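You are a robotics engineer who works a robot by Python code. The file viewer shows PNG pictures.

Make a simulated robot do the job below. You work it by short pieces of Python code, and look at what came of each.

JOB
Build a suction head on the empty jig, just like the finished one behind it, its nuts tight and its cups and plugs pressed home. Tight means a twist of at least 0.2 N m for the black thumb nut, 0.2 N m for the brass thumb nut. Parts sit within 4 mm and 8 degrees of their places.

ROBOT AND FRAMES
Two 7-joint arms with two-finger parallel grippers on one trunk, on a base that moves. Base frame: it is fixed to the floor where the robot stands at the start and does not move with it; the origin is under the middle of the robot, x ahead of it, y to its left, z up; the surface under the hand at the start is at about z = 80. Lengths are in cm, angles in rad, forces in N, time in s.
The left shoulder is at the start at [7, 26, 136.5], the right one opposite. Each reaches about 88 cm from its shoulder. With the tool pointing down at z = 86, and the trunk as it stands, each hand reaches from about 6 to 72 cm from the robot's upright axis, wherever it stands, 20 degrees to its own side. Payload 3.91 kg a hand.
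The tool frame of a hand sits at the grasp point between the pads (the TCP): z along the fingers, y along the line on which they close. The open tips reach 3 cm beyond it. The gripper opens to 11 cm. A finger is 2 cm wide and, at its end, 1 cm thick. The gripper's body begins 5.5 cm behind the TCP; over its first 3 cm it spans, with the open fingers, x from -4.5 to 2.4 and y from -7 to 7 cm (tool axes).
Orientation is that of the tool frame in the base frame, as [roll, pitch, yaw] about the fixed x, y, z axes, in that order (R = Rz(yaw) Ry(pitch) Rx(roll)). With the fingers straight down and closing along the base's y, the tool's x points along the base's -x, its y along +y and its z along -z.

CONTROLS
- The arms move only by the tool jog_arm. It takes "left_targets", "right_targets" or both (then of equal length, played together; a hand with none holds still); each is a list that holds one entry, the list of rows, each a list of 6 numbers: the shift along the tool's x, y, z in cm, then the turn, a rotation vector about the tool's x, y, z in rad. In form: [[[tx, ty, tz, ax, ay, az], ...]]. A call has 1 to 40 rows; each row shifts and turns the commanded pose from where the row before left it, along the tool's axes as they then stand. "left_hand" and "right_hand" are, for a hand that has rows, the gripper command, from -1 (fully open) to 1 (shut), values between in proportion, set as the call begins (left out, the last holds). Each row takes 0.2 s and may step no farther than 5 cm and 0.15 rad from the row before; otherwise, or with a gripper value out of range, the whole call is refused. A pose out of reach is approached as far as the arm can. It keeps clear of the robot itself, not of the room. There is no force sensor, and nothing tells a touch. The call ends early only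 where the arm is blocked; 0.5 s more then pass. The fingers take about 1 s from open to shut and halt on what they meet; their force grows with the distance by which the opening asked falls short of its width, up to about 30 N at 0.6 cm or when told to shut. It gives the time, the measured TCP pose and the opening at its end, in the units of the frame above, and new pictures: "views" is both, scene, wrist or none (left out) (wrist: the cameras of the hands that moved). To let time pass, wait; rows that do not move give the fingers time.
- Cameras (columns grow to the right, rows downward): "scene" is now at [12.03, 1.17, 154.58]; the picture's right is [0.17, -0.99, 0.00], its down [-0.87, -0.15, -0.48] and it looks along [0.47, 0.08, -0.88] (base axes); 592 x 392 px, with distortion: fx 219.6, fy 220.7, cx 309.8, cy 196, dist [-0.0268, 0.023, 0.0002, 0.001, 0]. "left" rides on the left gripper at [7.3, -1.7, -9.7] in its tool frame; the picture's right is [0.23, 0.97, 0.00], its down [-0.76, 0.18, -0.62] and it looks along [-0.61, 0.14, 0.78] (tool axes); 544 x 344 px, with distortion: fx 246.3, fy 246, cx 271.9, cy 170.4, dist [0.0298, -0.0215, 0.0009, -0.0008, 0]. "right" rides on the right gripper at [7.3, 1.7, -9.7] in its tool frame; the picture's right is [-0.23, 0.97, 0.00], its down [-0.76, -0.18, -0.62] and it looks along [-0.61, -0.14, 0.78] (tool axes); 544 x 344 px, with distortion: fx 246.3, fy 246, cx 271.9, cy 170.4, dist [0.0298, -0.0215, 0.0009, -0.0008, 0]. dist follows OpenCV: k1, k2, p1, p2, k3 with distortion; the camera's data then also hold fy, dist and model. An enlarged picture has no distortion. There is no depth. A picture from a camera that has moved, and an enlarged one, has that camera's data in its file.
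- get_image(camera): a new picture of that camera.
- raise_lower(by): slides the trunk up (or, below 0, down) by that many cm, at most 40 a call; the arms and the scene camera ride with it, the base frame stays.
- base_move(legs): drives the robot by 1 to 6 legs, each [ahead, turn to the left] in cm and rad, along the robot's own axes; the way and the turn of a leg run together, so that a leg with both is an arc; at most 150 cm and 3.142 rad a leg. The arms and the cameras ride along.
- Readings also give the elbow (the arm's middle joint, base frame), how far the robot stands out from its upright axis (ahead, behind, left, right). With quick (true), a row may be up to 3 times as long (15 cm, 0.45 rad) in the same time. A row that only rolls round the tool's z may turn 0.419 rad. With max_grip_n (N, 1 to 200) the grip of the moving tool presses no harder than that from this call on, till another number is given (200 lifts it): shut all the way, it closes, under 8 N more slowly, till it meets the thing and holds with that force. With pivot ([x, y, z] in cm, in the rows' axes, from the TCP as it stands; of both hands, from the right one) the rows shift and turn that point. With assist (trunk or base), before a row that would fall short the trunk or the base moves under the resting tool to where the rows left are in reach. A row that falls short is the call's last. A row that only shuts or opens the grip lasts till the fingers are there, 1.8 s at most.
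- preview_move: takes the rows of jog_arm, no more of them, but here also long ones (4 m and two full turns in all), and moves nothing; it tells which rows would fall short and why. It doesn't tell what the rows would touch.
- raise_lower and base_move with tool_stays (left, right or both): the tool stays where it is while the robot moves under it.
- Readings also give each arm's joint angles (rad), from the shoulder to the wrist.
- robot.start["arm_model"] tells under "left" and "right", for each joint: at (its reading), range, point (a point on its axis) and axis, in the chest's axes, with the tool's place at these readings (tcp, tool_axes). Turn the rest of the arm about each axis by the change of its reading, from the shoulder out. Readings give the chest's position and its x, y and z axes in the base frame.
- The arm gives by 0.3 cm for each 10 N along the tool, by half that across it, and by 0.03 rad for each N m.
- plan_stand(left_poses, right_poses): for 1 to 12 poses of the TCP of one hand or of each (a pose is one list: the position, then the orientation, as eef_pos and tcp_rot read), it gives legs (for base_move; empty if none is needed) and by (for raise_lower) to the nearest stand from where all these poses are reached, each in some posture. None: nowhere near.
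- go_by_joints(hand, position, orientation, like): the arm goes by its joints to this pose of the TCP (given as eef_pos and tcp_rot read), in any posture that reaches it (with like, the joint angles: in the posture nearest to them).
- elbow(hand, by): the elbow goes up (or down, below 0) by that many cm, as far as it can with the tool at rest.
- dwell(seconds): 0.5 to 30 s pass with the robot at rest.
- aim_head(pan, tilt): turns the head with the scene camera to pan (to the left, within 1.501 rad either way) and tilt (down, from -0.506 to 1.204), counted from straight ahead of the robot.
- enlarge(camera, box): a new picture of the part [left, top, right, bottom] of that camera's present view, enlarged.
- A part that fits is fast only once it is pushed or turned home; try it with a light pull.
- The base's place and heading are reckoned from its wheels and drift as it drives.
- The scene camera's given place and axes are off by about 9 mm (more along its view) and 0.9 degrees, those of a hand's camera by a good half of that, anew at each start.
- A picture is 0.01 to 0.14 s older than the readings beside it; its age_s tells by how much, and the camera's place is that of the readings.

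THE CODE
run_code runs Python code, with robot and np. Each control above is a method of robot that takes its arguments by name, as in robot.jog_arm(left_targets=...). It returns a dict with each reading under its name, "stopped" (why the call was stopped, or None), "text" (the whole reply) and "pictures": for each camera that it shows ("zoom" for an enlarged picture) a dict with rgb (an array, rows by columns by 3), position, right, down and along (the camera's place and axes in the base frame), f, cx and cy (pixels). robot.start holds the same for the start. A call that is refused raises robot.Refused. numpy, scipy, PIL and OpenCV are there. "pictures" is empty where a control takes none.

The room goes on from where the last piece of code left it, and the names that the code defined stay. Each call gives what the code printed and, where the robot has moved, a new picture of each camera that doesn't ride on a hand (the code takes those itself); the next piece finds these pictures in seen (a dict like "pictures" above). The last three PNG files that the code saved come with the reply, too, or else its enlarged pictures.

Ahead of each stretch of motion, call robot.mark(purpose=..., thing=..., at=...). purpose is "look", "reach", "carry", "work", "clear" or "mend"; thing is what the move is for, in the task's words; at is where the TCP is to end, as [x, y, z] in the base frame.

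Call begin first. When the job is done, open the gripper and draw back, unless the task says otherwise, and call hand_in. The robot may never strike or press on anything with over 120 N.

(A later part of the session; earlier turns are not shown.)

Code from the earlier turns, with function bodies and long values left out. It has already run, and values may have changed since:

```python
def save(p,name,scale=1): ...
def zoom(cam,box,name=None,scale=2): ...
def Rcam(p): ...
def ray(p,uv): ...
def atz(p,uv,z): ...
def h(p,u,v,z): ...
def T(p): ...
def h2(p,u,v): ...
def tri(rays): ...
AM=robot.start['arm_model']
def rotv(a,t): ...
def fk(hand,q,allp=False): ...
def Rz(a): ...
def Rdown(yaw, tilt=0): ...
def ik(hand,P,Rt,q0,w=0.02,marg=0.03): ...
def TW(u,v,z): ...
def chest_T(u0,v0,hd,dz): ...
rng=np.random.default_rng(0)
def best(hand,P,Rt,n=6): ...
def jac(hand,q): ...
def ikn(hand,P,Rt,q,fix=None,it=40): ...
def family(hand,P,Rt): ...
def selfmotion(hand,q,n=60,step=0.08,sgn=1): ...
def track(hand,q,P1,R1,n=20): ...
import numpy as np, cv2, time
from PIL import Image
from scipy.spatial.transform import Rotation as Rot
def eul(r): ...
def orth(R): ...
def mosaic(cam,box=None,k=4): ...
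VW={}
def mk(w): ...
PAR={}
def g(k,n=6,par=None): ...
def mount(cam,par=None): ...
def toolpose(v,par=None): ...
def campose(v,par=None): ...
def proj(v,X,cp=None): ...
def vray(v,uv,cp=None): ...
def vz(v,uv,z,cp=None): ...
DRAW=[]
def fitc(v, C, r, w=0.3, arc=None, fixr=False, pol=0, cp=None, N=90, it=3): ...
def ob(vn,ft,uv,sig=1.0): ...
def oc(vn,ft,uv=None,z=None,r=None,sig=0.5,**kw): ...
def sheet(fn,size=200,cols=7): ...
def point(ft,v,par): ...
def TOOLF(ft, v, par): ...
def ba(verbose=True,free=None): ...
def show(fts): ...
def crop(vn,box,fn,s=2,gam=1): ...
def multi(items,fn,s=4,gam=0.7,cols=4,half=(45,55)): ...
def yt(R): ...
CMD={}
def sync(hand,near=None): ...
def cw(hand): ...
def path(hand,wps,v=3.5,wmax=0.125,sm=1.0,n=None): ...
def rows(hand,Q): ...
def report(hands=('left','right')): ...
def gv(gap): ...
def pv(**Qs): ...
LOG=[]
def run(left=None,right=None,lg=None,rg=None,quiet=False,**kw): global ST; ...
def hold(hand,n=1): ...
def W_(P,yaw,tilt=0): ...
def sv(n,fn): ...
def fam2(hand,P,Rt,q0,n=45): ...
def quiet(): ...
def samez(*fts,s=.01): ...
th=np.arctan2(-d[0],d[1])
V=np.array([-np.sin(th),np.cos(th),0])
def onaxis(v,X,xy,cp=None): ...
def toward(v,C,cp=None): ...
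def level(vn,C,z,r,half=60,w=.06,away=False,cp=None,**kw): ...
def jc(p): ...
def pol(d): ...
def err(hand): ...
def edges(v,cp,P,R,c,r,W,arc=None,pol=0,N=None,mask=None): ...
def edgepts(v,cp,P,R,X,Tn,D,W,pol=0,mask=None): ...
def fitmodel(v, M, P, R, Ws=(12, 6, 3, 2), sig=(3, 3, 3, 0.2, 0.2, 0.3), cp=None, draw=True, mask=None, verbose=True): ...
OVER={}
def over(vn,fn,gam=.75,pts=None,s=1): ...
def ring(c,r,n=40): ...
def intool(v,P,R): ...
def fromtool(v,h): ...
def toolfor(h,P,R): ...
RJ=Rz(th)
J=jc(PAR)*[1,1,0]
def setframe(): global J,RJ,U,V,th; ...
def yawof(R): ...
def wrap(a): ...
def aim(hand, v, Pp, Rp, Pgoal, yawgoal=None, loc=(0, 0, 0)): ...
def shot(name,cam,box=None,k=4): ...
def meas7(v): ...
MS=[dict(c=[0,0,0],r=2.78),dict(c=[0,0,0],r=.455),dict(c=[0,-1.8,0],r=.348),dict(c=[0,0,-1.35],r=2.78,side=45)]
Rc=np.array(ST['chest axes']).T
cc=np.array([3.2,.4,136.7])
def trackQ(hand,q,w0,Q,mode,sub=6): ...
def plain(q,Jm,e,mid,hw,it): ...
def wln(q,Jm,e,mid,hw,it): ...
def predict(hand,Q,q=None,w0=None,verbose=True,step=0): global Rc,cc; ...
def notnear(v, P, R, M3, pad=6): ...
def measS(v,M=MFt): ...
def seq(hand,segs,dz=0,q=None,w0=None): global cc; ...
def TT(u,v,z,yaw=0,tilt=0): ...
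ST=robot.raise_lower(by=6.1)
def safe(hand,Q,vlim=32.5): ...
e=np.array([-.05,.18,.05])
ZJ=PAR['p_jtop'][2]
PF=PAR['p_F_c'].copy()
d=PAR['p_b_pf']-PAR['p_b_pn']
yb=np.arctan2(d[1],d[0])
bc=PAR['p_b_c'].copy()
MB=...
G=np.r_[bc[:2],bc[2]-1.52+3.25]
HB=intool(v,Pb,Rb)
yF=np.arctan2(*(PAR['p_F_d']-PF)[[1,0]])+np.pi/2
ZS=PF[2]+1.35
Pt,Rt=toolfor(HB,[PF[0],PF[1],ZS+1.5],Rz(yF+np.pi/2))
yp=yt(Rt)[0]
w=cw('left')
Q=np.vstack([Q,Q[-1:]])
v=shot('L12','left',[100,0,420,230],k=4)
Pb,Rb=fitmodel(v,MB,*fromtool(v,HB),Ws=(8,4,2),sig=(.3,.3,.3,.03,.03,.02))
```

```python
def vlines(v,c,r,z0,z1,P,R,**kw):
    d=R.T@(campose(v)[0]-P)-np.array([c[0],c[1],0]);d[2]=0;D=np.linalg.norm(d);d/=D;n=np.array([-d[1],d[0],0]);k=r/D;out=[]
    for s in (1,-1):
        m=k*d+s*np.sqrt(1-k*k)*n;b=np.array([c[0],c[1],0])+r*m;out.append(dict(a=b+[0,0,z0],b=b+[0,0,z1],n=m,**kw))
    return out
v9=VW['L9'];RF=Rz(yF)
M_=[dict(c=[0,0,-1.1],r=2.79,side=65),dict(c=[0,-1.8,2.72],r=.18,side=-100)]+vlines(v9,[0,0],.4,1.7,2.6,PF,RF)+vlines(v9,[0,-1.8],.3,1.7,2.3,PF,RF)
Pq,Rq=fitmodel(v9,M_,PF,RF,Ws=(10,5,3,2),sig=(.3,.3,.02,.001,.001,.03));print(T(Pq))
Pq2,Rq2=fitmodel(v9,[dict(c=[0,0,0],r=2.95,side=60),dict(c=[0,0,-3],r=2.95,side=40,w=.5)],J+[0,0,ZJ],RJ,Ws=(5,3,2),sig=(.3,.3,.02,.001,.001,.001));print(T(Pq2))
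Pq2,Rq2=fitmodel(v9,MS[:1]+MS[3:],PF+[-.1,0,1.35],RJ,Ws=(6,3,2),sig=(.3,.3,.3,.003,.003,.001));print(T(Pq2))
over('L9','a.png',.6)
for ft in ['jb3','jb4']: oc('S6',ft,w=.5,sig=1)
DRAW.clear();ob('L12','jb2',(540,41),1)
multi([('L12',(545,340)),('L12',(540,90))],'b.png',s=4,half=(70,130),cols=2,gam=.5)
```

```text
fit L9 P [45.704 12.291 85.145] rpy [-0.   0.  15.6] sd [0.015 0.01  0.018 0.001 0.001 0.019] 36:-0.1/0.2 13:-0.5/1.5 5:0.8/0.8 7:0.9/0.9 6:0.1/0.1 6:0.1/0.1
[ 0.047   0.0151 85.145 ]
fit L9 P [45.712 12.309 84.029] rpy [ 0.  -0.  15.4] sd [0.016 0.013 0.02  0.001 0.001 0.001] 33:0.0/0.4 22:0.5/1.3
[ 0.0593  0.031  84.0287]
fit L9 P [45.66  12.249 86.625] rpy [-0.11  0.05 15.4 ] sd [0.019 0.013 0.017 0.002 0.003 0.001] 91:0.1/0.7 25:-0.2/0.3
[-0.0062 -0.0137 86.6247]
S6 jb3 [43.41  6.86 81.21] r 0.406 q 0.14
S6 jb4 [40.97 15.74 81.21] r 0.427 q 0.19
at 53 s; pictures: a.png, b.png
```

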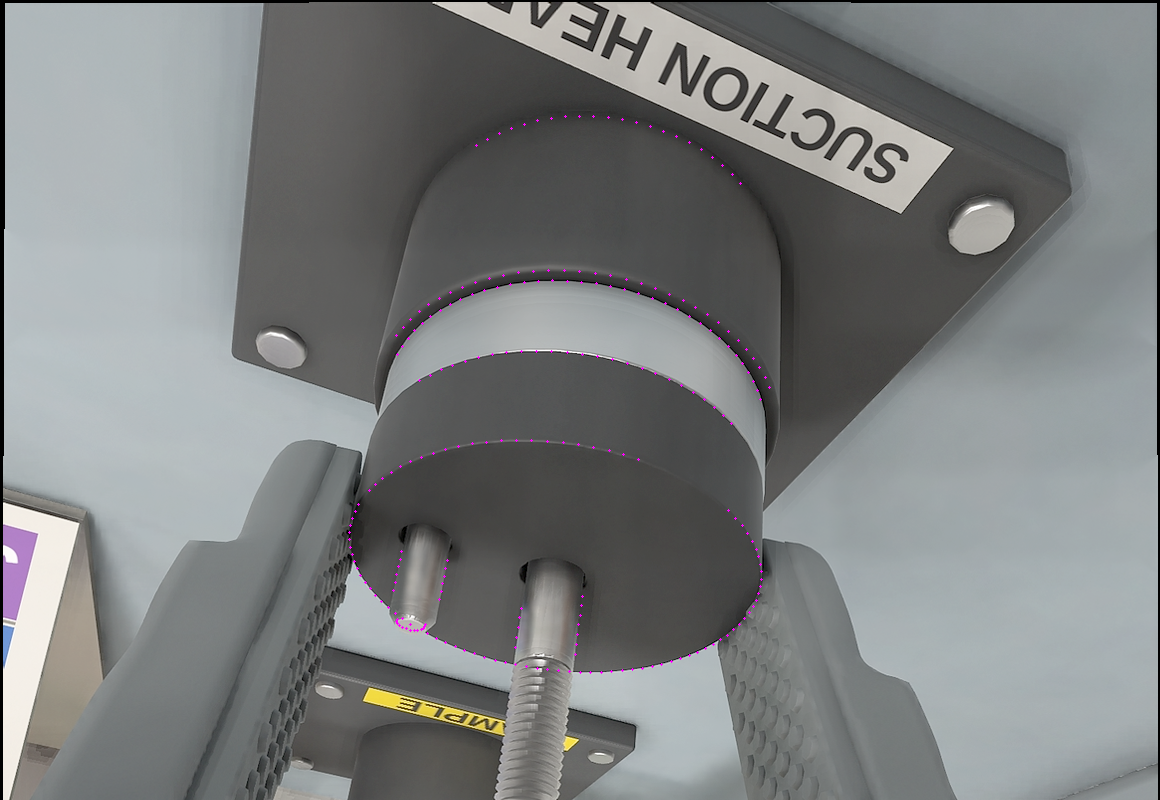

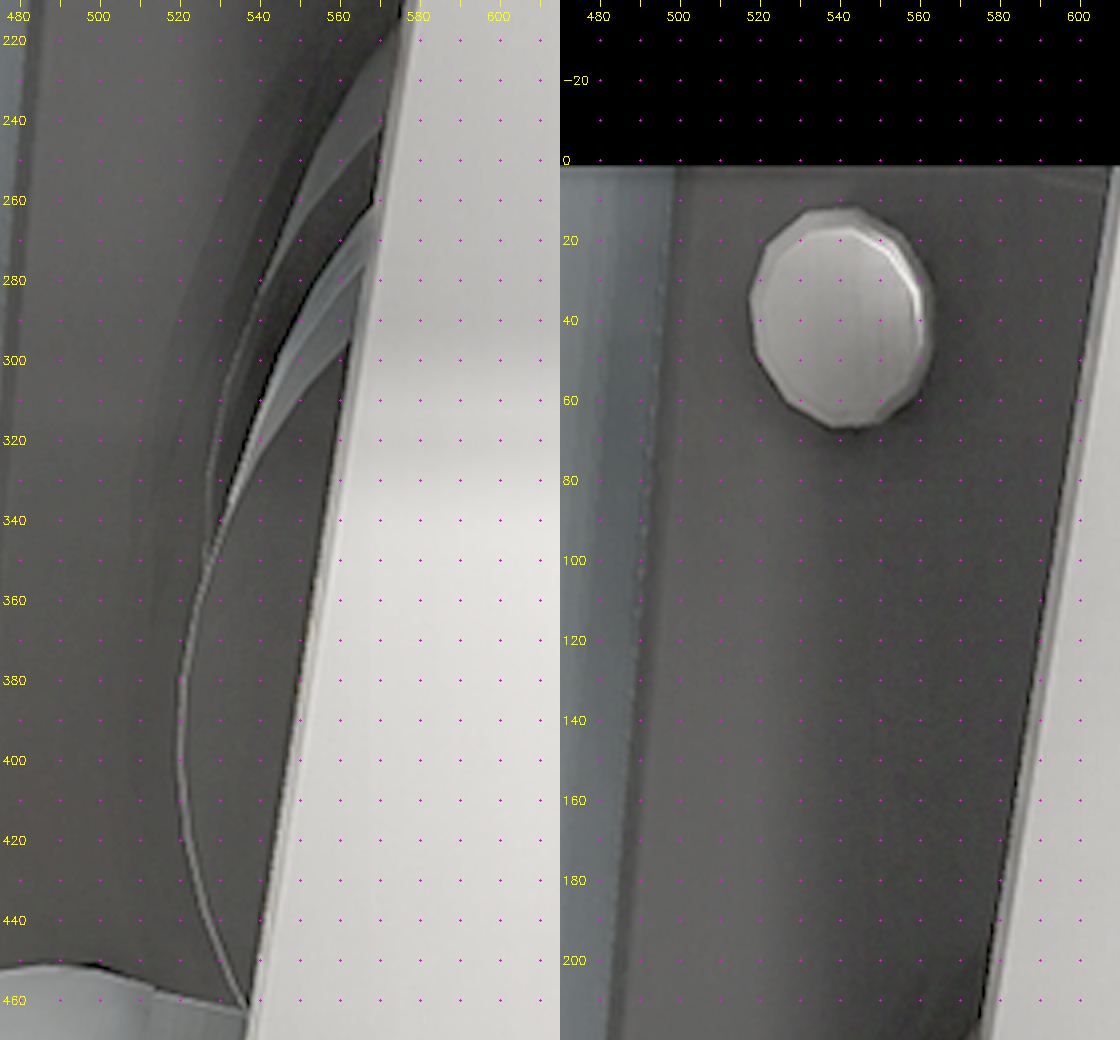

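```python
ZJ=84.0;C0=J+[0,0,ZJ];ZS=ZJ+2.47;yF=th-0.004
BOLT=[dict(c=[3.6*a,4.6*b,-2.82],r=.40,side=-110) for a,b in [(1,1),(1,-1),(-1,-1),(-1,1)]]
def box(lo,hi): return [[x,y,z] for x in (lo[0],hi[0]) for y in (lo[1],hi[1]) for z in (lo[2],hi[2])]
def fingermask(v,pad=6):
    Pt,Rt=toolpose(v);gp=v['gap']/2
    ms=[notnear(v,Pt,Rt,box([-1.05,s*gp,-1],[1.05,s*(gp+1.15),3.05])+box([-1.1,s*gp,-5],[1.1,s*(gp+1.7),.5]),pad) for s in (1,-1)]
    ms.append(notnear(v,Pt,Rt,box([-1,-7,-7],[2.5,7,-5.4]),pad))
    return lambda uv: ms[0](uv)&ms[1](uv)&ms[2](uv)
def AND(*ms): return lambda uv: np.all([m(uv) for m in ms],0)
def measB(v):
    Pb,Rb=fromtool(v,HB);mk_=AND(notnear(v,Pb,Rb,box([-7,-2,-1.5],[10.6,2,0])),fingermask(v))
    M_=[dict(BOLT[1],w=2),BOLT[0],dict(c=[-.04,0,2.47],r=2.78,w=.7)]
    Pq,Rq=fitmodel(v,M_,C0,RJ,Ws=(14,7,4,2),sig=(.3,.3,.08,.0015,.0015,.003),mask=mk_);return Pb,Rb,Pq,Rq
HB=(np.array([-.025,.003,1.74]),orth(HB[1]+intool(v,Pb,Rb)[1]))
Pb,Rb,Pq,Rq=measB(v);OVER.clear()
w=aim('left',v,Pb,Rb,Pq+[0,0,6.1+.3],yF+np.pi/2,loc=(0,0,-1.52))
w0=cw('left');run(left=np.array([w0+(w-w0)*[1,1,.6,1,1],w,w]))
v=shot('L13','left',[170,0,390,230],k=4)
Pb,Rb,Pq,Rq=measB(v);print(intool(v,*fitmodel(v,MB,Pb,Rb,Ws=(4,2)))[0]);over('L13','a.png',.6)
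w=aim('left',v,Pb,Rb,Pq+[0,0,6.1],yF+np.pi/2,loc=(0,0,-1.52))
```

```text
fit L12 P [45.637 12.26  83.999] rpy [ 0.    0.02 15.34] sd [0.013 0.02  0.075 0.001 0.001 0.003] 14:-0.4/0.4 0:0.0/0.0 17:-0.6/0.6
offset of part [ 0.105  0.01  -0.787] yaw 1.02 deg
left P [45.77 12.3  93.62] T [ 0.11  0.01 93.62] err [-0.07  0.13  0.06] [-0.001  0.    -0.006] gap 3.95 q [0.312, -0.122, -0.77, 1.503, 0.513, -1.843, 1.852] elbowT [-23.  19. 108.]
t 53.8 chest [3.17, 0.35, 142.85] stopped: None
fit L13 P [45.575 12.232 84.003] rpy [ 0.    0.01 15.35] sd [0.015 0.021 0.079 0.001 0.001 0.003] 14:-0.6/0.8 0:0.0/0.0 11:-1.1/1.1
fit L13 P [45.697 12.271 91.842] rpy [ -0.37  -0.22 104.96] sd [0.007 0.011 0.02  0.003 0.01  0.001] 24:0.1/0.2 24:-0.5/0.5 24:-0.2/0.3 24:-0.4/0.6 38:0.1/0.1 17:0.2/0.3 32:0.2/0.3 24:-0.0/0.3
[-0.042   0.0057  1.762 ]
offset of part [-0.131 -0.025 -0.242] yaw 0.17 deg
at 54 s; pictures: scene, a.png
```

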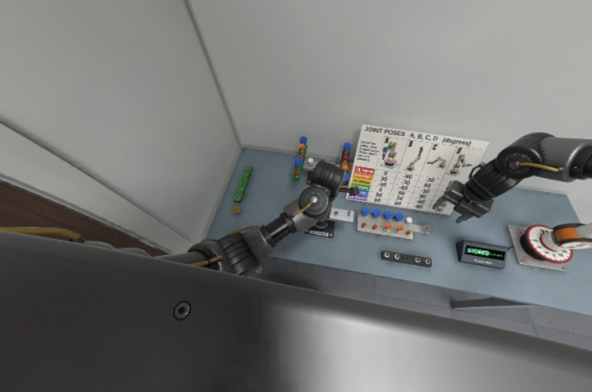

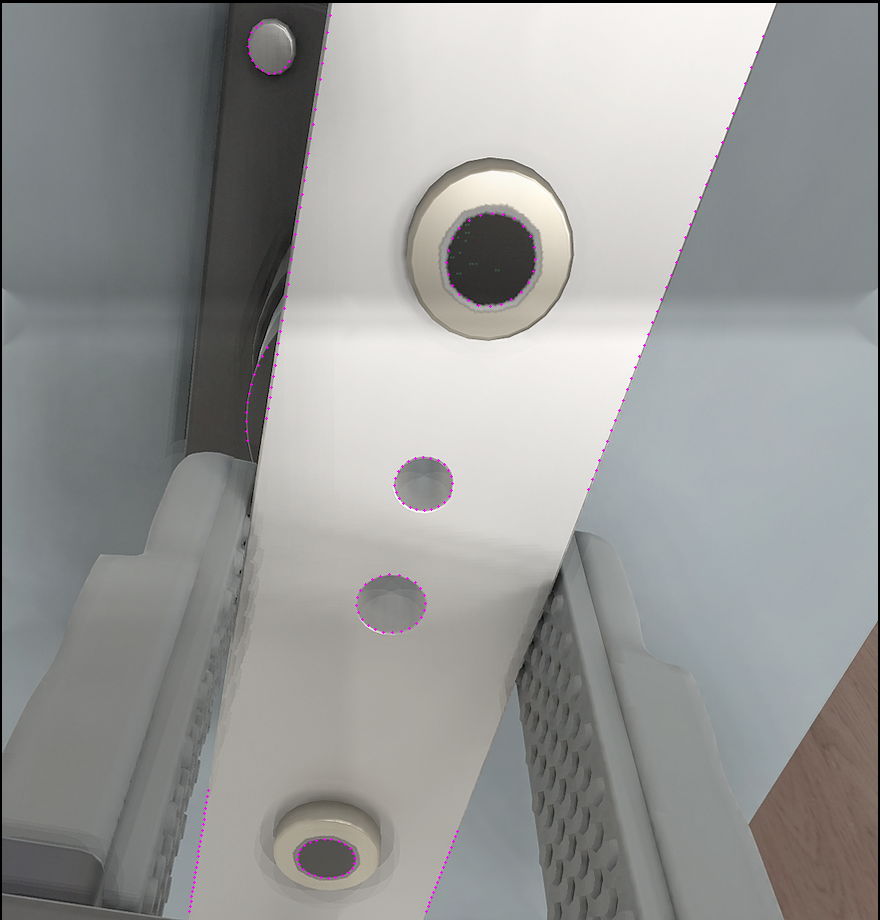

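```python
w0=cw('left');d=w-w0;d[:2]*=.6;w1=w0+d;e0=v['P']-w0[:3]
run(left=np.array([w1+[0,0,.12,0,0],w1+[0,0,-.3,0,0],w1+[0,0,-.7,0,0]]))
if err('left')[2]-e0[2]<.3:
    w2=w1+[0,0,-3.72,0,0];run(left=path('left',[w2],v=.8,sm=.5))
v=shot('L14','left',[170,0,390,230],k=4)
Pb,Rb=fitmodel(v,MB[2:],*fromtool(v,HB),Ws=(8,4,2),sig=(.3,.3,.3,.03,.03,.02));print(intool(v,Pb,Rb)[0]);over('L14','a.png',.6)
```

```text
left P [45.68 12.4  92.8 ] T [ 0.05  0.13 92.8 ] err [-0.08  0.25  0.18] [-0.001  0.    -0.009] gap 3.95 q [0.302, -0.127, -0.759, 1.482, 0.513, -1.817, 1.841] elbowT [-24.  19. 108.]
t 54.7 chest [3.18, 0.34, 142.85] stopped: None
left P [45.67 12.39 92.82] T [ 0.04  0.12 92.82] err [-0.09  0.24  3.22] [-0.003 -0.    -0.009] gap 3.95 q [0.3, -0.127, -0.761, 1.482, 0.513, -1.815, 1.841] elbowT [-24.  19. 108.]
t 55.0 chest [3.16, 0.36, 142.85] stopped: None
fit L14 P [45.626 12.343 91.006] rpy [ -0.19  -0.16 104.97] sd [0.007 0.011 0.021 0.003 0.009 0.001] 24:-0.1/0.3 24:-0.3/0.5 38:0.0/0.2 17:0.2/0.2 32:0.1/0.3 24:-0.1/0.2
[-0.0394  0.0044  1.7668]
at 55 s; pictures: scene, a.png
```

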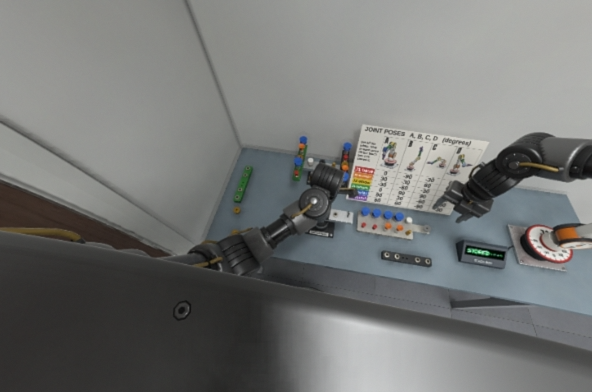

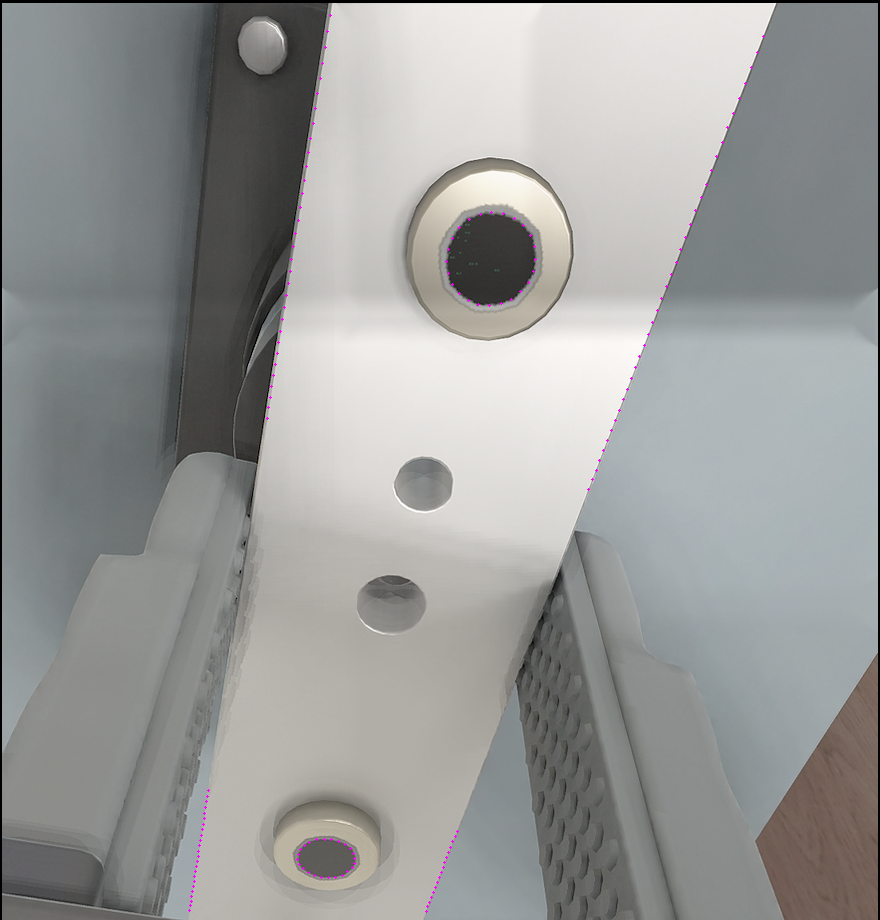

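```python
print(ST['text']);print(LOG[-2]['text'])
for dz in (.3,1,3): print(robot.preview_move(left_targets=[[[0,0,dz,0,0,0]]])['text'])
```

```text
time_s: 55.0
left_eef_pos: [45.67, 12.39, 92.82]
left_tcp_rot: [3.141, -0.003, -1.31]
left_finger_gap: 3.95
left_joint angles: [0.3, -0.127, -0.761, 1.482, 0.513, -1.815, 1.841]
left_elbow: [17.8, 24.08, 107.99]
left hand out of reach, approached as far as the arm can: row 1 (row 1: the arm would meet the robot's body; short by 0.4 cm and 0.0 rad)
right_eef_pos: [61.57, -25.37, 97.41]
right_tcp_rot: [3.14, -0.003, -0.205]
right_finger_gap: 7.01
right_joint angles: [1.471, 0.787, -2.15, 1.546, -0.92, -0.059, -0.349]
right_elbow: [49.92, -39.84, 138.38]
left joints allow a turn about the tool's z of: [0.0, -1.745]
trunk travel left (down, up): [-93.9, 0.1]
robot x, y, heading: [3.01, 0.69, 0.256]
stands out: [58.3, 28.4, 32.4, 59.2]
chest position: [3.16, 0.36, 142.85]
chest axes: [[0.9676, 0.2523, -0.0004], [-0.2523, 0.9676, 0.0002], [0.0004, -0.0001, 1.0]]
head pan, tilt: [0.166, 1.075]
time_s: 54.7
left_eef_pos: [45.68, 12.4, 92.8]
left_tcp_rot: [3.141, -0.001, -1.31]
left_finger_gap: 3.95
left_joint angles: [0.302, -0.127, -0.759, 1.482, 0.513, -1.817, 1.841]
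left_elbow: [17.8, 24.08, 107.99]
right_eef_pos: [61.57, -25.38, 97.4]
right_tcp_rot: [3.14, -0.003, -0.205]
right_finger_gap: 7.01
right_joint angles: [1.471, 0.787, -2.15, 1.546, -0.92, -0.059, -0.349]
right_elbow: [49.92, -39.84, 138.38]
left joints allow a turn about the tool's z of: [0.0, -1.745]
trunk travel left (down, up): [-93.9, 0.1]
robot x, y, heading: [3.01, 0.69, 0.256]
stands out: [58.4, 28.4, 32.3, 59.2]
chest position: [3.18, 0.34, 142.85]
chest axes: [[0.9677, 0.2523, -0.0004], [-0.2523, 0.9677, 0.0003], [0.0005, -0.0001, 1.0]]
head pan, tilt: [0.166, 1.075]
every row is in reach
every row is in reach
left hand would fall short: row 1 (row 1: the arm would meet the robot's body; short by 2.9 cm and 0.0 rad; the last pose is in reach with the trunk moved by -5.0 cm; with assist the robot looks for a place from which the rows are in reach)
at 55 s; pictures: scene
```

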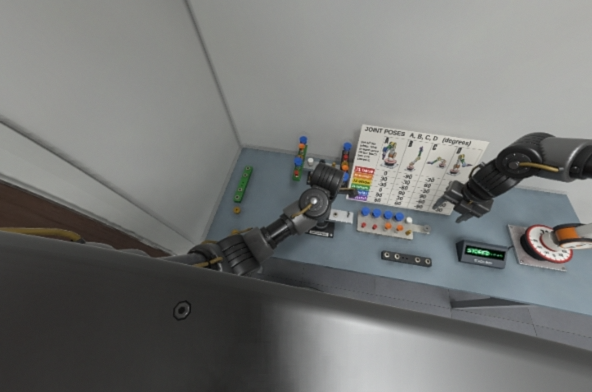

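```python
CMD['left']['w']=w1+[0,0,-.7,0,0]
def trunk(by,**kw):
    global ST
    ST=robot.raise_lower(by=by,**kw);cc[2]+=by
    for hd in CMD:
        if kw.get('tool_stays') not in (hd,'both'): CMD[hd]['w'][2]+=by
    if 'short' in ST['text'] or ST['stopped']: print(ST['text'])
    report()
_run=run
def run(*a,**kw):
    ok=_run(*a,**kw)
    if 'out of reach' in ST['text'] or 'short' in ST['text']: print('!!',[l_ for l_ in ST['text'].split('\n') if 'out of reach' in l_ or 'short' in l_]);ok=False
    return ok
trunk(-3.15)
v=shot('L15','left',[130,0,420,230],k=4)
Pb,Rb=fitmodel(v,MB[2:],*fromtool(v,HB),Ws=(8,4,2),sig=(.3,.3,.3,.03,.03,.02));print(intool(v,Pb,Rb)[0]);over('L15','a.png',.6)
```

```text
left P [45.86 12.21 89.81] T [ 0.18 -0.1  89.81] err [0.1  0.06 0.34] [-0.002  0.001 -0.001] gap 3.95 q [0.311, -0.126, -0.777, 1.477, 0.562, -1.822, 1.815] elbowT [-23.  19. 105.]
right P [ 61.47 -25.31  94.2 ] T [  5.26 -40.42  94.2 ] err [ 0.15  0.13 -0.25] [-0.002 -0.003 -0.005] gap 7.01 q [1.468, 0.787, -2.147, 1.545, -0.92, -0.061, -0.351] elbowT [-10. -51. 135.]
t 56.1 chest [3.21, 0.27, 139.85] stopped: None
fit L15 P [45.783 12.295 88.037] rpy [ -0.23  -0.49 105.35] sd [0.007 0.011 0.02  0.003 0.009 0.001] 24:-0.0/0.3 24:-0.3/0.5 38:0.2/0.3 17:0.1/0.3 32:0.1/0.3 24:-0.1/0.2
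[-0.0364  0.0054  1.7654]
at 56 s; pictures: scene, a.png
```

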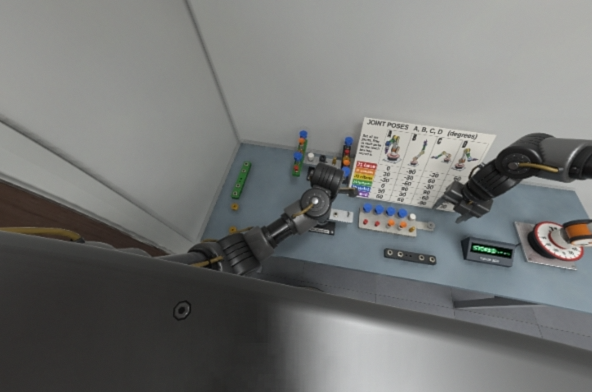

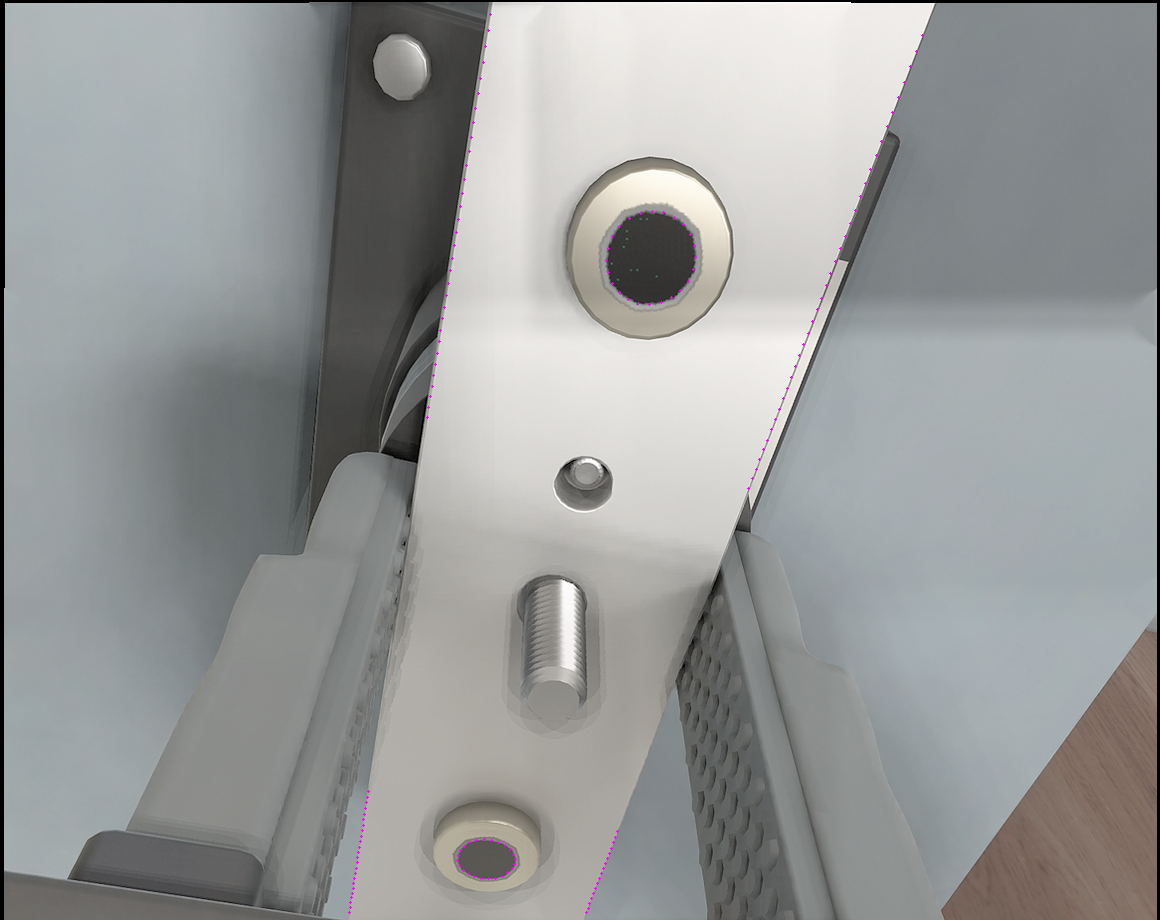

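```python
def body(q): return q[1]-max(-0.02-0.355*q[0],-.37)
def seq(hand,segs,stand=None,q=None,w0=None,mode=plain):
    global cc,Rc
    keep=cc.copy(),dict(CMD[hand]),Rc.copy();q=np.array(ST[hand+'_joint angles']) if q is None else np.array(q,float)
    if stand is not None: cc=np.array([stand[0],stand[1],stand[3]]);Rc=Rz(stand[2])
    if w0 is not None: CMD[hand]=dict(w=w0)
    q=ikn(hand,Rc.T@(cw(hand)[:3]-cc),Rc.T@Rdown(*cw(hand)[3:]),q)[0];rg=np.array(AM[hand]['range'])
    for nm,wps in segs:
        Q=path(hand,wps);qs=trackQ(hand,q,cw(hand),Q,mode,sub=2);q=qs[-1];CMD[hand]=dict(w=Q[-1])
        pts=np.array([[T(cc+Rc@p) for p in fk(hand,x,True)[2][[3,4]]] for x in qs]);mg=np.minimum(qs-rg[:,0],rg[:,1]-qs).min(0)
        print('%-9s elbow vmax %.1f end'%(nm,pts[:,0,1].max()),pts[-1,0].round(0),q.round(2),'margin j%d %.2f'%(mg.argmin()+1,mg.min()),'body %.2f'%min(body(x) for x in qs))
    cc,CMD[hand],Rc=keep
segs=[('nut',[TT(-8.9,23.6,88,0),TT(-2,12,92,50),TT(0,0,95,90),TT(0,0,92.5,90)]),('screw',[TT(0,0,92.5,-180)]),('back',[TT(0,0,92.5,90)]),('screw',[TT(0,0,92.5,-180)]),
('togreen',[TT(0,0,95,-170),TT(5,14,94,-100),TT(10,30,90,-10),TT(12,34.5,88,0),TT(12,34.5,83.4,0)]),('green',[TT(12,34.5,89,0),TT(5,24,93,-90),TT(0,8.8,95.5,-180),TT(0,8.8,91.3,-180)]),
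('ton1',[TT(0,8.8,95,-180),TT(2,20,92,-90),TT(-.4,32.8,88,0),TT(-.4,32.8,83.6,0)]),('n1',[TT(-.4,32.8,87,0),TT(2,20,93,45),TT(0,8.8,96,90),TT(0,8.8,93.5,90)]),('screw',[TT(0,8.8,93.5,-180)]),
('ton2',[TT(0,8.8,96,-180),TT(0,20,92,-90),TT(-9.4,30.4,87,0),TT(-9.4,30.4,83.6,0)]),('n2',[TT(-9.4,30.4,87,0),TT(0,18,95,45),TT(0,-8.8,96,90),TT(0,-8.8,93.5,90)]),('screw',[TT(0,-8.8,93.5,-180)])]
for st in [(0,0,0.0,142.8),(0,0,-0.1,142.8),(-3,0,0.0,142.8)]:
    print(st);seq('left',segs,st,q=[0,0,0,1.7,0,-1.7,0],w0=TT(-8.9,23.6,83.6,0))
```

```text
(0, 0, 0.0, 142.8)
nut       elbow vmax 25.7 end [-23.  19. 107.] [ 0.24  0.01 -0.55  1.62  0.49 -1.85  1.9 ] margin j6 0.08 body -0.12
screw     elbow vmax 19.3 end [-25.  10. 108.] [ 0.25 -0.31  0.22  1.52 -1.21 -1.95 -1.84] margin j6 0.06 body -0.20
back      elbow vmax 19.3 end [-23.  19. 107.] [ 0.24  0.01 -0.55  1.62  0.49 -1.85  1.9 ] margin j6 0.06 body -0.20
screw     elbow vmax 19.3 end [-25.  10. 108.] [ 0.25 -0.31  0.22  1.52 -1.21 -1.95 -1.84] margin j6 0.06 body -0.20
togreen   elbow vmax 28.2 end [-18.  28. 109.] [ 0.32  0.19  0.48  1.1  -0.16 -1.47 -0.09] margin j6 -0.02 body -0.25
green     elbow vmax 28.1 end [-26.  11. 108.] [ 0.21 -0.31  0.5   1.64 -1.29 -1.96 -2.06] margin j6 -0.08 body -0.30
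ton1      elbow vmax 24.6 end [-30.  25. 105.] [ 0.02  0.01  0.63  1.57 -0.36 -1.59 -0.  ] margin j6 -0.06 body -0.29
n1        elbow vmax 24.4 end [-27.  22. 105.] [ 0.1   0.02 -0.21  1.81  0.14 -1.9   1.92] margin j6 0.03 body -0.01
screw     elbow vmax 22.0 end [-27.  10. 108.] [ 0.21 -0.35  0.51  1.73 -1.18 -2.02 -2.19] margin j6 -0.01 body -0.26
ton2      elbow vmax 21.2 end [-39.  21. 105.] [-0.18 -0.14  0.65  1.81 -0.37 -1.59 -0.03] margin j6 -0.08 body -0.30
n2        elbow vmax 21.0 end [-22.  13. 108.] [ 0.31 -0.16 -0.49  1.46  0.06 -1.81  2.3 ] margin j6 0.04 body -0.21
screw     elbow vmax 12.7 end [-19.   4. 113.] [ 0.48 -0.42  0.27  1.08 -1.72 -2.07 -1.19] margin j5 -0.26 body -0.23
(0, 0, -0.1, 142.8)
nut       elbow vmax 25.2 end [-23.  20. 106.] [ 0.17  0.06 -0.45  1.72  0.45 -1.87  1.95] margin j6 0.06 body -0.20
screw     elbow vmax 19.7 end [-26.   9. 108.] [ 0.19 -0.3   0.3   1.65 -1.1  -1.95 -1.96] margin j6 0.05 body -0.21
back      elbow vmax 19.7 end [-23.  20. 106.] [ 0.17  0.06 -0.45  1.72  0.44 -1.87  1.95] margin j6 0.06 body -0.21
screw     elbow vmax 19.7 end [-26.   9. 108.] [ 0.19 -0.3   0.3   1.65 -1.11 -1.95 -1.96] margin j6 0.05 body -0.21
togreen   elbow vmax 26.5 end [-18.  26. 108.] [ 0.24  0.2   0.63  1.19 -0.11 -1.5  -0.18] margin j6 -0.02 body -0.25
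green     elbow vmax 26.4 end [-27.  10. 107.] [ 0.16 -0.31  0.59  1.75 -1.18 -1.94 -2.19] margin j6 -0.06 body -0.29
ton1      elbow vmax 22.6 end [-29.  23. 105.] [-0.02 -0.03  0.78  1.63 -0.28 -1.6  -0.13] margin j6 -0.04 body -0.29
n1        elbow vmax 22.4 end [-27.  22. 105.] [ 0.02  0.04 -0.1   1.89  0.14 -1.91  1.91] margin j6 0.02 body -0.04
screw     elbow vmax 21.8 end [-28.   9. 107.] [ 0.16 -0.33  0.57  1.84 -1.04 -1.99 -2.32] margin j6 0.01 body -0.26
ton2      elbow vmax 18.9 end [-38.  19. 106.] [-0.19 -0.2   0.79  1.85 -0.24 -1.58 -0.2 ] margin j6 -0.05 body -0.29
n2        elbow vmax 20.6 end [-22.  13. 107.] [ 0.26 -0.1  -0.42  1.56  0.06 -1.84  2.31] margin j6 0.03 body -0.26
screw     elbow vmax 12.9 end [-22.   3. 112.] [ 0.39 -0.42  0.37  1.31 -1.58 -2.08 -1.41] margin j5 -0.11 body -0.26
(-3, 0, 0.0, 142.8)
nut       elbow vmax 25.8 end [-24.  18. 108.] [ 0.31 -0.02 -0.53  1.51  0.57 -1.83  1.8 ] margin j6 0.10 body -0.07
screw     elbow vmax 18.3 end [-24.  11. 110.] [ 0.35 -0.28  0.22  1.37 -1.28 -1.92 -1.73] margin j6 0.09 body -0.13
back      elbow vmax 18.3 end [-24.  18. 108.] [ 0.31 -0.02 -0.53  1.51  0.57 -1.83  1.8 ] margin j6 0.09 body -0.13
screw     elbow vmax 18.3 end [-24.  11. 110.] [ 0.35 -0.28  0.22  1.37 -1.28 -1.92 -1.73] margin j6 0.09 body -0.13
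togreen   elbow vmax 29.3 end [-18.  29. 110.] [ 0.41  0.23  0.43  0.95 -0.17 -1.41 -0.04] margin j6 0.00 body -0.19
green     elbow vmax 29.2 end [-26.  12. 109.] [ 0.3  -0.28  0.5   1.5  -1.38 -1.96 -1.94] margin j6 -0.09 body -0.24
ton1      elbow vmax 26.2 end [-30.  26. 105.] [ 0.08  0.05  0.58  1.49 -0.39 -1.58  0.07] margin j6 -0.07 body -0.23
n1        elbow vmax 26.0 end [-27.  22. 106.] [ 0.17  0.02 -0.22  1.71  0.19 -1.88  1.87] margin j6 0.05 body 0.05
screw     elbow vmax 21.9 end [-26.  10. 109.] [ 0.31 -0.33  0.54  1.59 -1.29 -2.03 -2.08] margin j6 -0.02 body -0.20
ton2      elbow vmax 23.0 end [-39.  23. 105.] [-0.12 -0.1   0.62  1.75 -0.43 -1.6   0.08] margin j6 -0.09 body -0.25
n2        elbow vmax 22.7 end [-23.  12. 110.] [ 0.39 -0.18 -0.47  1.34  0.11 -1.76  2.23] margin j6 0.06 body -0.15
screw     elbow vmax 12.1 end [-14.  10. 116.] [ 0.67 -0.19 -0.27  0.88 -1.7  -1.54 -0.85] margin j5 -0.23 body -0.08
at 56 s; pictures: none, as the robot has not moved
```

```python
st=(cc[0],cc[1],0.256,142.85);w0=cw('left')+[0,0,3.1,0,0]
for t in (.35,.5):
  segs=[('tonb',[TT(0,2,94.3,90),TT(0,14,94,70,.1),TT(-7,22,89,10,t),TT(-9.8,23.6,87,0,t),TT(-9.8,23.6,83.9,0,t)]),('nb',[TT(-9.8,23.6,86,0,t),TT(-5,10,93,-10,t),TT(-1,0,94.7,-20,t),TT(-1,0,92.3,-20,t)]),
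  ('togreen',[TT(-1,0,95,-20,t),TT(2,12,95,-30,t*.8),TT(8,26,91,-120,.1),TT(12.3,34.5,88,-180),TT(12.3,34.5,83.4,-180)]),('green',[TT(12.3,34.5,88,-180),TT(6,24,92,-90),TT(1,14,95,-10),TT(0,8.8,95,0),TT(0,8.8,91.3,0)]),
  ('ton1',[TT(0,8.8,94.5,0,.1),TT(0,20,92,0,t),TT(-1.3,32.8,87,0,t),TT(-1.3,32.8,83.9,0,t)]),('n1',[TT(-1.3,32.8,87,0,t),TT(0,20,92,-5,t),TT(-1,8.8,95.5,-15,t),TT(-1,8.8,93.5,-15,t)]),
  ('ton2',[TT(-1,8.8,96,-15,t),TT(-3,22,92,-10,t),TT(-10.3,30.4,87,0,t),TT(-10.3,30.4,83.9,0,t)]),('n2',[TT(-10.3,30.4,86,0,t),TT(-4,18,93,-5,t),TT(-3,8,96,-15,t),TT(-1,-8.8,96,-30,t),TT(-1,-8.8,93.5,-30,t)])]
  print(t);seq('left',segs,st,w0=w0)
```

```text
0.35
tonb      elbow vmax 38.0 end [-44.  37. 107.] [-0.28  0.33 -0.37  1.88 -0.06 -1.18  0.56] margin j6 0.08 body 0.01
nb        elbow vmax 36.9 end [-28.  25. 106.] [ 0.18  0.05 -0.8   1.71 -0.07 -1.5   0.54] margin j6 0.44 body 0.13
togreen   elbow vmax 35.6 end [-14.  36. 114.] [ 0.57  0.28 -0.09  0.75 -0.85 -1.19 -2.39] margin j2 0.13 body -0.19
green     elbow vmax 35.6 end [-28.  21. 106.] [ 0.16 -0.08 -0.39  1.63 -0.05 -1.8   0.46] margin j6 0.08 body -0.02
ton1      elbow vmax 29.4 end [-38.  26. 105.] [-0.1  -0.03  0.33  1.67 -0.33 -1.22  0.01] margin j6 0.20 body -0.08
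n1        elbow vmax 27.9 end [-32.  28. 105.] [ 0.05  0.1  -0.53  1.88 -0.14 -1.54  0.45] margin j2 0.33 body -0.08
ton2      elbow vmax 27.6 end [-46.  21. 106.] [-0.32 -0.17  0.38  1.88 -0.27 -1.18 -0.14] margin j2 0.20 body -0.29
n2        elbow vmax 31.9 end [-25.  19. 107.] [ 0.26 -0.12 -0.9   1.55  0.06 -1.48  0.35] margin j2 0.22 body -0.27
0.5
tonb      elbow vmax 50.3 end [-26.  50. 115.] [ 0.36  0.77 -1.59  1.87  0.34 -1.09  1.29] margin j6 0.09 body 0.01
nb        elbow vmax 49.8 end [-23.  31. 108.] [ 0.34  0.22 -1.06  1.75 -0.29 -1.35  1.07] margin j4 0.50 body 0.34
togreen   elbow vmax 37.1 end [-13.  37. 115.] [ 0.62  0.32 -0.24  0.69 -0.95 -1.08 -2.23] margin j2 -0.02 body -0.32
green     elbow vmax 37.1 end [-28.  18. 107.] [ 0.16 -0.18 -0.15  1.59 -0.65 -1.83  0.82] margin j6 0.05 body -0.17
ton1      elbow vmax 49.1 end [-34.  48. 113.] [-0.01  0.69 -0.61  1.69 -0.27 -0.86  1.09] margin j6 0.18 body -0.11
n1        elbow vmax 49.1 end [-26.  36. 108.] [ 0.23  0.35 -0.81  1.91 -0.59 -1.36  1.24] margin j4 0.56 body 0.36
ton2      elbow vmax 50.0 end [-41.  49. 113.] [-0.22  0.71 -0.69  1.88  0.07 -0.91  0.9 ] margin j4 0.50 body 0.32
n2        elbow vmax 49.4 end [-22.  24. 108.] [ 0.35  0.02 -1.06  1.61 -0.19 -1.33  0.79] margin j2 0.42 body 0.16
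at 56 s; pictures: none, as the robot has not moved
```

```python
from scipy.optimize import minimize
_A={h:np.array(AM[h]['axis'])/np.linalg.norm(AM[h]['axis'],axis=1)[:,None] for h in AM};_P={h:np.array(AM[h]['point']) for h in AM}
_K={h:np.array([[[0,-a[2],a[1]],[a[2],0,-a[0]],[-a[1],a[0],0]] for a in _A[h]]) for h in AM};_K2={h:_K[h]@_K[h] for h in AM}
_at={h:np.array(AM[h]['at']) for h in AM};_tcp={h:np.array(AM[h]['tcp']) for h in AM};_ta={h:orth(np.array(AM[h]['tool_axes']).T) for h in AM};I3=np.eye(3);RG=np.array(AM['left']['range'])
def bj(h,q):
    # batch forward kinematics and Jacobian, q: N x 7
    N=len(q);d=q-_at[h];Ri=I3+np.sin(d)[...,None,None]*_K[h]+(1-np.cos(d))[...,None,None]*_K2[h]
    R=np.broadcast_to(I3,(N,3,3));t=np.zeros((N,3));pts=[];ax=[]
    for i in range(7):
        p=R@_P[h][i]+t;pts.append(p);ax.append(R@_A[h][i]);R=R@Ri[:,i];t=p-R@_P[h][i]
    P=R@_tcp[h]+t;pts=np.stack(pts,1);ax=np.stack(ax,1)
    return P,R@_ta[h],pts,np.concatenate([np.cross(ax,P[:,None]-pts),20*ax],2).transpose(0,2,1)
def bR(y,t):
    c,s,ct,st_=np.cos(y),np.sin(y),np.cos(t),np.sin(t);z=0*c
    return np.stack([np.stack([-c*ct,-s*ct,-st_],1),np.stack([-s,c,z],1),np.stack([c*st_,s*st_,-ct],1)],2)
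def bsim(h,q0,W,stand,n=8):
    # W: N x K x 5 way points (first = start); gives margins and end postures
    N=len(W);q=np.tile(q0,(N,1)).astype(float);c=np.array([stand[0],stand[1],stand[3]]);Rc_=Rz(stand[2]);out=[]
    for k in range(W.shape[1]-1):
        for s in np.linspace(0,1,n+1)[1:]:
            w=W[:,k]+(W[:,k+1]-W[:,k])*s;Pt=(w[:,:3]-c)@Rc_;Rt=Rc_.T@bR(w[:,3],w[:,4])
            for it in range(2):
                P,R,pts,Jm=bj(h,q);e=np.concatenate([Pt-P,20*Rot.from_matrix(Rt@R.transpose(0,2,1)).as_rotvec()],1)
                q=q+(Jm.transpose(0,2,1)@np.linalg.solve(Jm@Jm.transpose(0,2,1)+.01*np.eye(6),e[...,None]))[...,0]
            ev=(pts[:,3]@Rc_.T+c-J)@V;mg=np.minimum(q-RG[:,0],RG[:,1]-q)
            out.append(np.stack([(32.5-ev)/40 if h=='left' else 1+0*ev,q[:,1]-np.maximum(-.02-.355*q[:,0],-.37),mg[:,5]-.05,mg[:,4]-.08,mg[:,3]-.15,mg[:,6]-.08,.1-np.linalg.norm(e,axis=1)/10],1))
    return np.stack(out,1),q
def cem(build,x0,sd,lo,hi,h,q0,stand,it=14,N=150,skip=4,reg=.004):
    m=np.array(x0,float);s=np.array(sd,float);best=(-9,)
    for i in range(it):
        X=np.clip(m+s*rng.standard_normal((N,len(m))),lo,hi);X[0]=m
        M,q=bsim(h,q0,np.array([build(x) for x in X]),stand)
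        sc=np.nan_to_num(np.minimum(M[:,skip:].min((1,2)),M[:,:skip].min((1,2))+.1),nan=-9)-reg*(((X-x0)/sd)**2).mean(1)
        o=np.argsort(-sc)[:15];m=X[o].mean(0);s=.7*X[o].std(0)+.3*s
        if sc[o[0]]>best[0]: best=(sc[o[0]],X[o[0]],M[o[0]],q[o[0]])
    print('score %.3f'%best[0],'x',best[1].round(2),'\n   margins wall,body,j6,j5,j4,j7',best[2][skip:].min(0)[:6].round(2),'q',best[3].round(2));return best
def NP(u,v,z,yaw,t):
    y=np.radians(yaw);return TT(u-2.2*np.sin(t)*np.cos(y),v-2.2*np.sin(t)*np.sin(y),z,yaw,t)
def nutbuild(w0,pick,place,ztop):
    def b(x):
        y1,t,y2=x[:3]
        return [w0,TT(x[3],x[4],94.6,x[5],x[6]),NP(*pick,87,y1,t),NP(*pick,84,y1,t),NP(*pick,86,y1,t),TT(x[7],x[8],ztop-1.5,x[9],t),NP(*place,ztop,y2,t),NP(*place,ztop-2,y2,t)]
    return b
q0=np.array(ST['left_joint angles']);t0=time.time()
b1=cem(nutbuild(w0,(-8.9,23.6),(0,0),94.8),[0,.15,0,1,13,70,.1,-2,11,0],[40,.1,40,2,2,30,.1,2,2,40],[-170,0,-170,-4,12,-100,-.2,-8,4,-170],[170,.5,170,5,18,130,.5,4,16,170],'left',q0,st);print(time.time()-t0)
```

```text
score 0.058 x [18.39  0.14 48.15  2.27 14.05 34.55  0.05  0.09 11.17  7.13] 
   margins wall,body,j6,j5,j4,j7 [0.06 0.06 0.08 1.08 0.44 1.5 ] q [ 0.33 -0.08 -0.88  1.5   0.31 -1.81  1.41]
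5.667242765426636
at 56 s; pictures: none, as the robot has not moved
```

```python
B1=nutbuild(w0,(-8.9,23.6),(0,0),94.8)(b1[1]);wA=B1[-1]+[0,0,2.3,0,0]
qA=bsim('left',b1[3],np.array([[B1[-1],wA]]),st)[1][0]
def greenbuild(w0,y1,y2):
    def b(x):
        t=x[0];off=1.6*np.sin(t)*np.cos(np.radians(y1))
        return [w0,TT(x[1],x[2],94.6,x[3],x[4]),TT(x[5],27,90,x[6],t),TT(12.3-off,34.5,87,y1,t),TT(12.3-off,34.5,83.4,y1,t),TT(12.3-off,34.5,87,y1,t),TT(x[7],x[8],92,x[9],t),TT(x[10],14,95,x[11],t),TT(off,8.8,95,y2,t),TT(off,8.8,91.2,y2,t)]
    return b
res={}
for y1,y2 in [(180,0),(-180,0),(0,180),(0,-180)]:
    print(y1,y2);m=(y1+y2)/2
    res[y1,y2]=cem(greenbuild(wA,y1,y2),[0,2,13,y1*.4,.1,8,y1*.8,4,24,m,1,y2*.9+y1*.1],[.1,2,2,40,.1,2,30,1.5,2,30,1,20],[-.3,-4,12,-200,-.3,0,-200,0,22,-200,-2,-200],[.3,5,18,200,.5,14,200,7,28,200,3,200],'left',qA,st,it=16)
```

```text
180 0
score 0.065 x [  0.06   1.79  13.86  45.95   0.1    8.76 106.03   6.99  25.31 132.42   1.11  11.82] 
   margins wall,body,j6,j5,j4,j7 [0.07 0.07 0.07 0.35 0.49 0.73] q [ 0.16 -0.01 -0.55  1.66  0.24 -1.76  0.32]
-180 0
score -0.038 x [   0.13    0.48   17.94  -33.99   -0.08    9.07 -199.59    4.63   23.6   -51.47    1.03  -16.21] 
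   margins wall,body,j6,j5,j4,j7 [-0.03 -0.03 -0.03  0.24  0.39  0.28] q [ 0.15  0.03 -0.59  1.7   0.23 -1.7   0.37]
0 180
score -0.045 x [ -0.1    0.25  12.92 -18.77   0.12   6.99 -36.54   5.56  23.99 139.67   1.52 157.83] 
   margins wall,body,j6,j5,j4,j7 [ 0.04 -0.01 -0.04 -0.04  0.54 -0.04] q [ 0.37  0.07 -1.03  1.53  1.42 -1.85  2.75]
0 -180
score 0.028 x [  -0.28   -3.77   15.88   16.72    0.11    7.83 -104.8     5.17   23.96  -70.5    -0.41 -148.37] 
   margins wall,body,j6,j5,j4,j7 [0.04 0.04 0.04 0.77 0.04 0.78] q [ 0.13  0.08 -0.49  1.74 -0.6  -1.58 -2.03]
at 56 s; pictures: none, as the robot has not moved
```

```python
bg=res[180,0];BG=greenbuild(wA,180,0)(bg[1]);wB=BG[-1]+[0,0,3.6,0,0];qB=bsim('left',bg[3],np.array([[BG[-1],wB]]),st)[1][0]
def nutbuild2(w0,pick,place,ztop,z1=94.6):
    def b(x):
        y1,t,y2=x[:3]
        return [w0,TT(x[3],x[4],z1,x[5],x[6]),NP(*pick,87,y1,t),NP(*pick,84,y1,t),NP(*pick,86,y1,t),TT(x[7],x[8],ztop-1,x[9],t),NP(*place,ztop,y2,t),NP(*place,ztop-1.7,y2,t)]
    return b
for first,second in [((-.4,32.8),(-9.4,30.4))]:
    b2=cem(nutbuild2(wB,first,(0,8.8),95.6,93),[0,.15,0,1,18,0,.1,0,16,0],[40,.1,40,2,2,30,.1,2,2,40],[-170,0,-170,-4,15,-100,-.2,-8,14,-170],[170,.5,170,5,22,130,.5,4,20,170],'left',qB,st)
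    B2=nutbuild2(wB,first,(0,8.8),95.6,93)(b2[1]);wC=B2[-1]+[0,0,2.3,0,0];qC=bsim('left',b2[3],np.array([[B2[-1],wC]]),st)[1][0]
    b3=cem(nutbuild2(wC,second,(0,-8.8),95.6,93),[0,.2,0,1,18,0,.1,-4,14,0],[40,.1,40,2,2,30,.1,2,2,40],[-170,0,-170,-4,15,-100,-.2,-8,10,-170],[170,.5,170,5,22,130,.5,4,20,170],'left',qC,st,it=20)
```

```text
score 0.081 x [46.32  0.09  1.12  1.37 16.83 -0.55  0.09 -0.06 16.18 -4.73] 
   margins wall,body,j6,j5,j4,j7 [0.08 0.08 0.09 0.9  0.51 2.53] q [ 0.17  0.02 -0.59  1.75  0.24 -1.82  0.38]
score 0.005 x [ 26.     0.27   2.57   0.84  17.82   2.47   0.12  -4.79  14.96 -22.52] 
   margins wall,body,j6,j5,j4,j7 [0.01 0.01 0.14 0.98 0.32 2.03] q [ 0.38 -0.15 -1.06  1.44  0.23 -1.64  0.89]
at 56 s; pictures: none, as the robot has not moved
```

```python
wash=PAR['p_wash'].copy()
for vn in ['R3','R2','R10']: level(vn,wash if vn!='R3' else fitc(VW['R3'],wash,1.4,w=.1)[0],81.45,1.4,w=.1,half=50)
DRAW.clear()
robot.mark(purpose='clear',thing='beam',at=[float(x) for x in cw('left')[:3]+[0,0,4.8]])
run(left=hold('left'),lg=gv(5.6),quiet=True)
trunk(3.1)
x=b1[1];w=cw('left')
QL=path('left',[w+[0,0,1.75,0,0],TT(x[3],x[4],94.6,x[5],x[6]),NP(-8.9,23.6,87.5,x[0],x[1])],v=[1.5,3,2.6],sm=.8)
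wr=cw('right');er=err('right')*[1,1,0]*.7
QR=path('right',[W_(np.r_[wash[:2],86.2]-er,wr[3])],v=2.5)
print(len(QL),len(QR),T(QL[2,:3]),T(QL[3,:3]),T(QL[4,:3]))
okL=safe('left',QL);okR=safe('right',QR)
```

```text
R3 level z 81.35 lateral 0.00 r 1.400 q 0.13
R2 level z 81.36 lateral 0.00 r 1.400 q 0.13
R10 level z 81.75 lateral 0.00 r 1.400 q 0.17
left P [45.7  12.35 92.58] T [ 0.06  0.07 92.58] err [-0.06  0.2   0.01] [-0.001  0.003 -0.001] gap 5.55 q [0.307, -0.126, -0.771, 1.48, 0.545, -1.822, 1.829] elbowT [-24.  19. 108.]
right P [ 61.51 -25.4   97.18] T [  5.28 -40.52  97.18] err [ 0.19  0.04 -0.37] [-0.002 -0.003 -0.003] gap 7.01 q [1.47, 0.789, -2.142, 1.55, -0.927, -0.063, -0.351] elbowT [-10. -52. 138.]
t 57.8 chest [3.26, 0.4, 142.71] stopped: None
17 7 [ 0.3535  1.7091 94.3568] [ 0.6353  3.5221 94.3925] [ 0.9172  5.3351 94.4282]
  model: elbow vmax 30.1 end [-42.  30. 105.] [-0.22  0.13 -0.22  1.94  0.1  -1.59  0.49] margin j6 0.11
preview {'left': 17} every row is in reach
  model: elbow vmax -47.8 end [ -9. -48. 130.] [ 1.23  0.66 -2.17  1.24 -0.72 -0.03 -0.46] margin j3 0.40
preview {'right': 7} every row is in reach
at 58 s; pictures: scene
```

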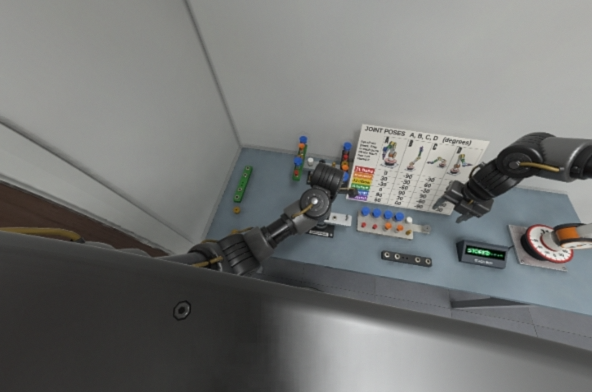

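```python
v=shot('S7','scene',[0,130,230,290],k=4)
pts=[]
for u in (-20,-30,-40,-50):
    for z in (80,90,100,110,120): pts.append((u,z,proj(v,TW(u,43,z))))
im=v['rgb'].copy()
for u,z,p in pts:
    cv2.circle(im,(int(p[0]),int(p[1])),2,(255,0,255),-1);cv2.putText(im,'%d,%d'%(u,z),(int(p[0]),int(p[1])),0,.4,(255,255,0),1)
Image.fromarray(im).save('a.png')
```

```text
at 58 s; pictures: a.png
```

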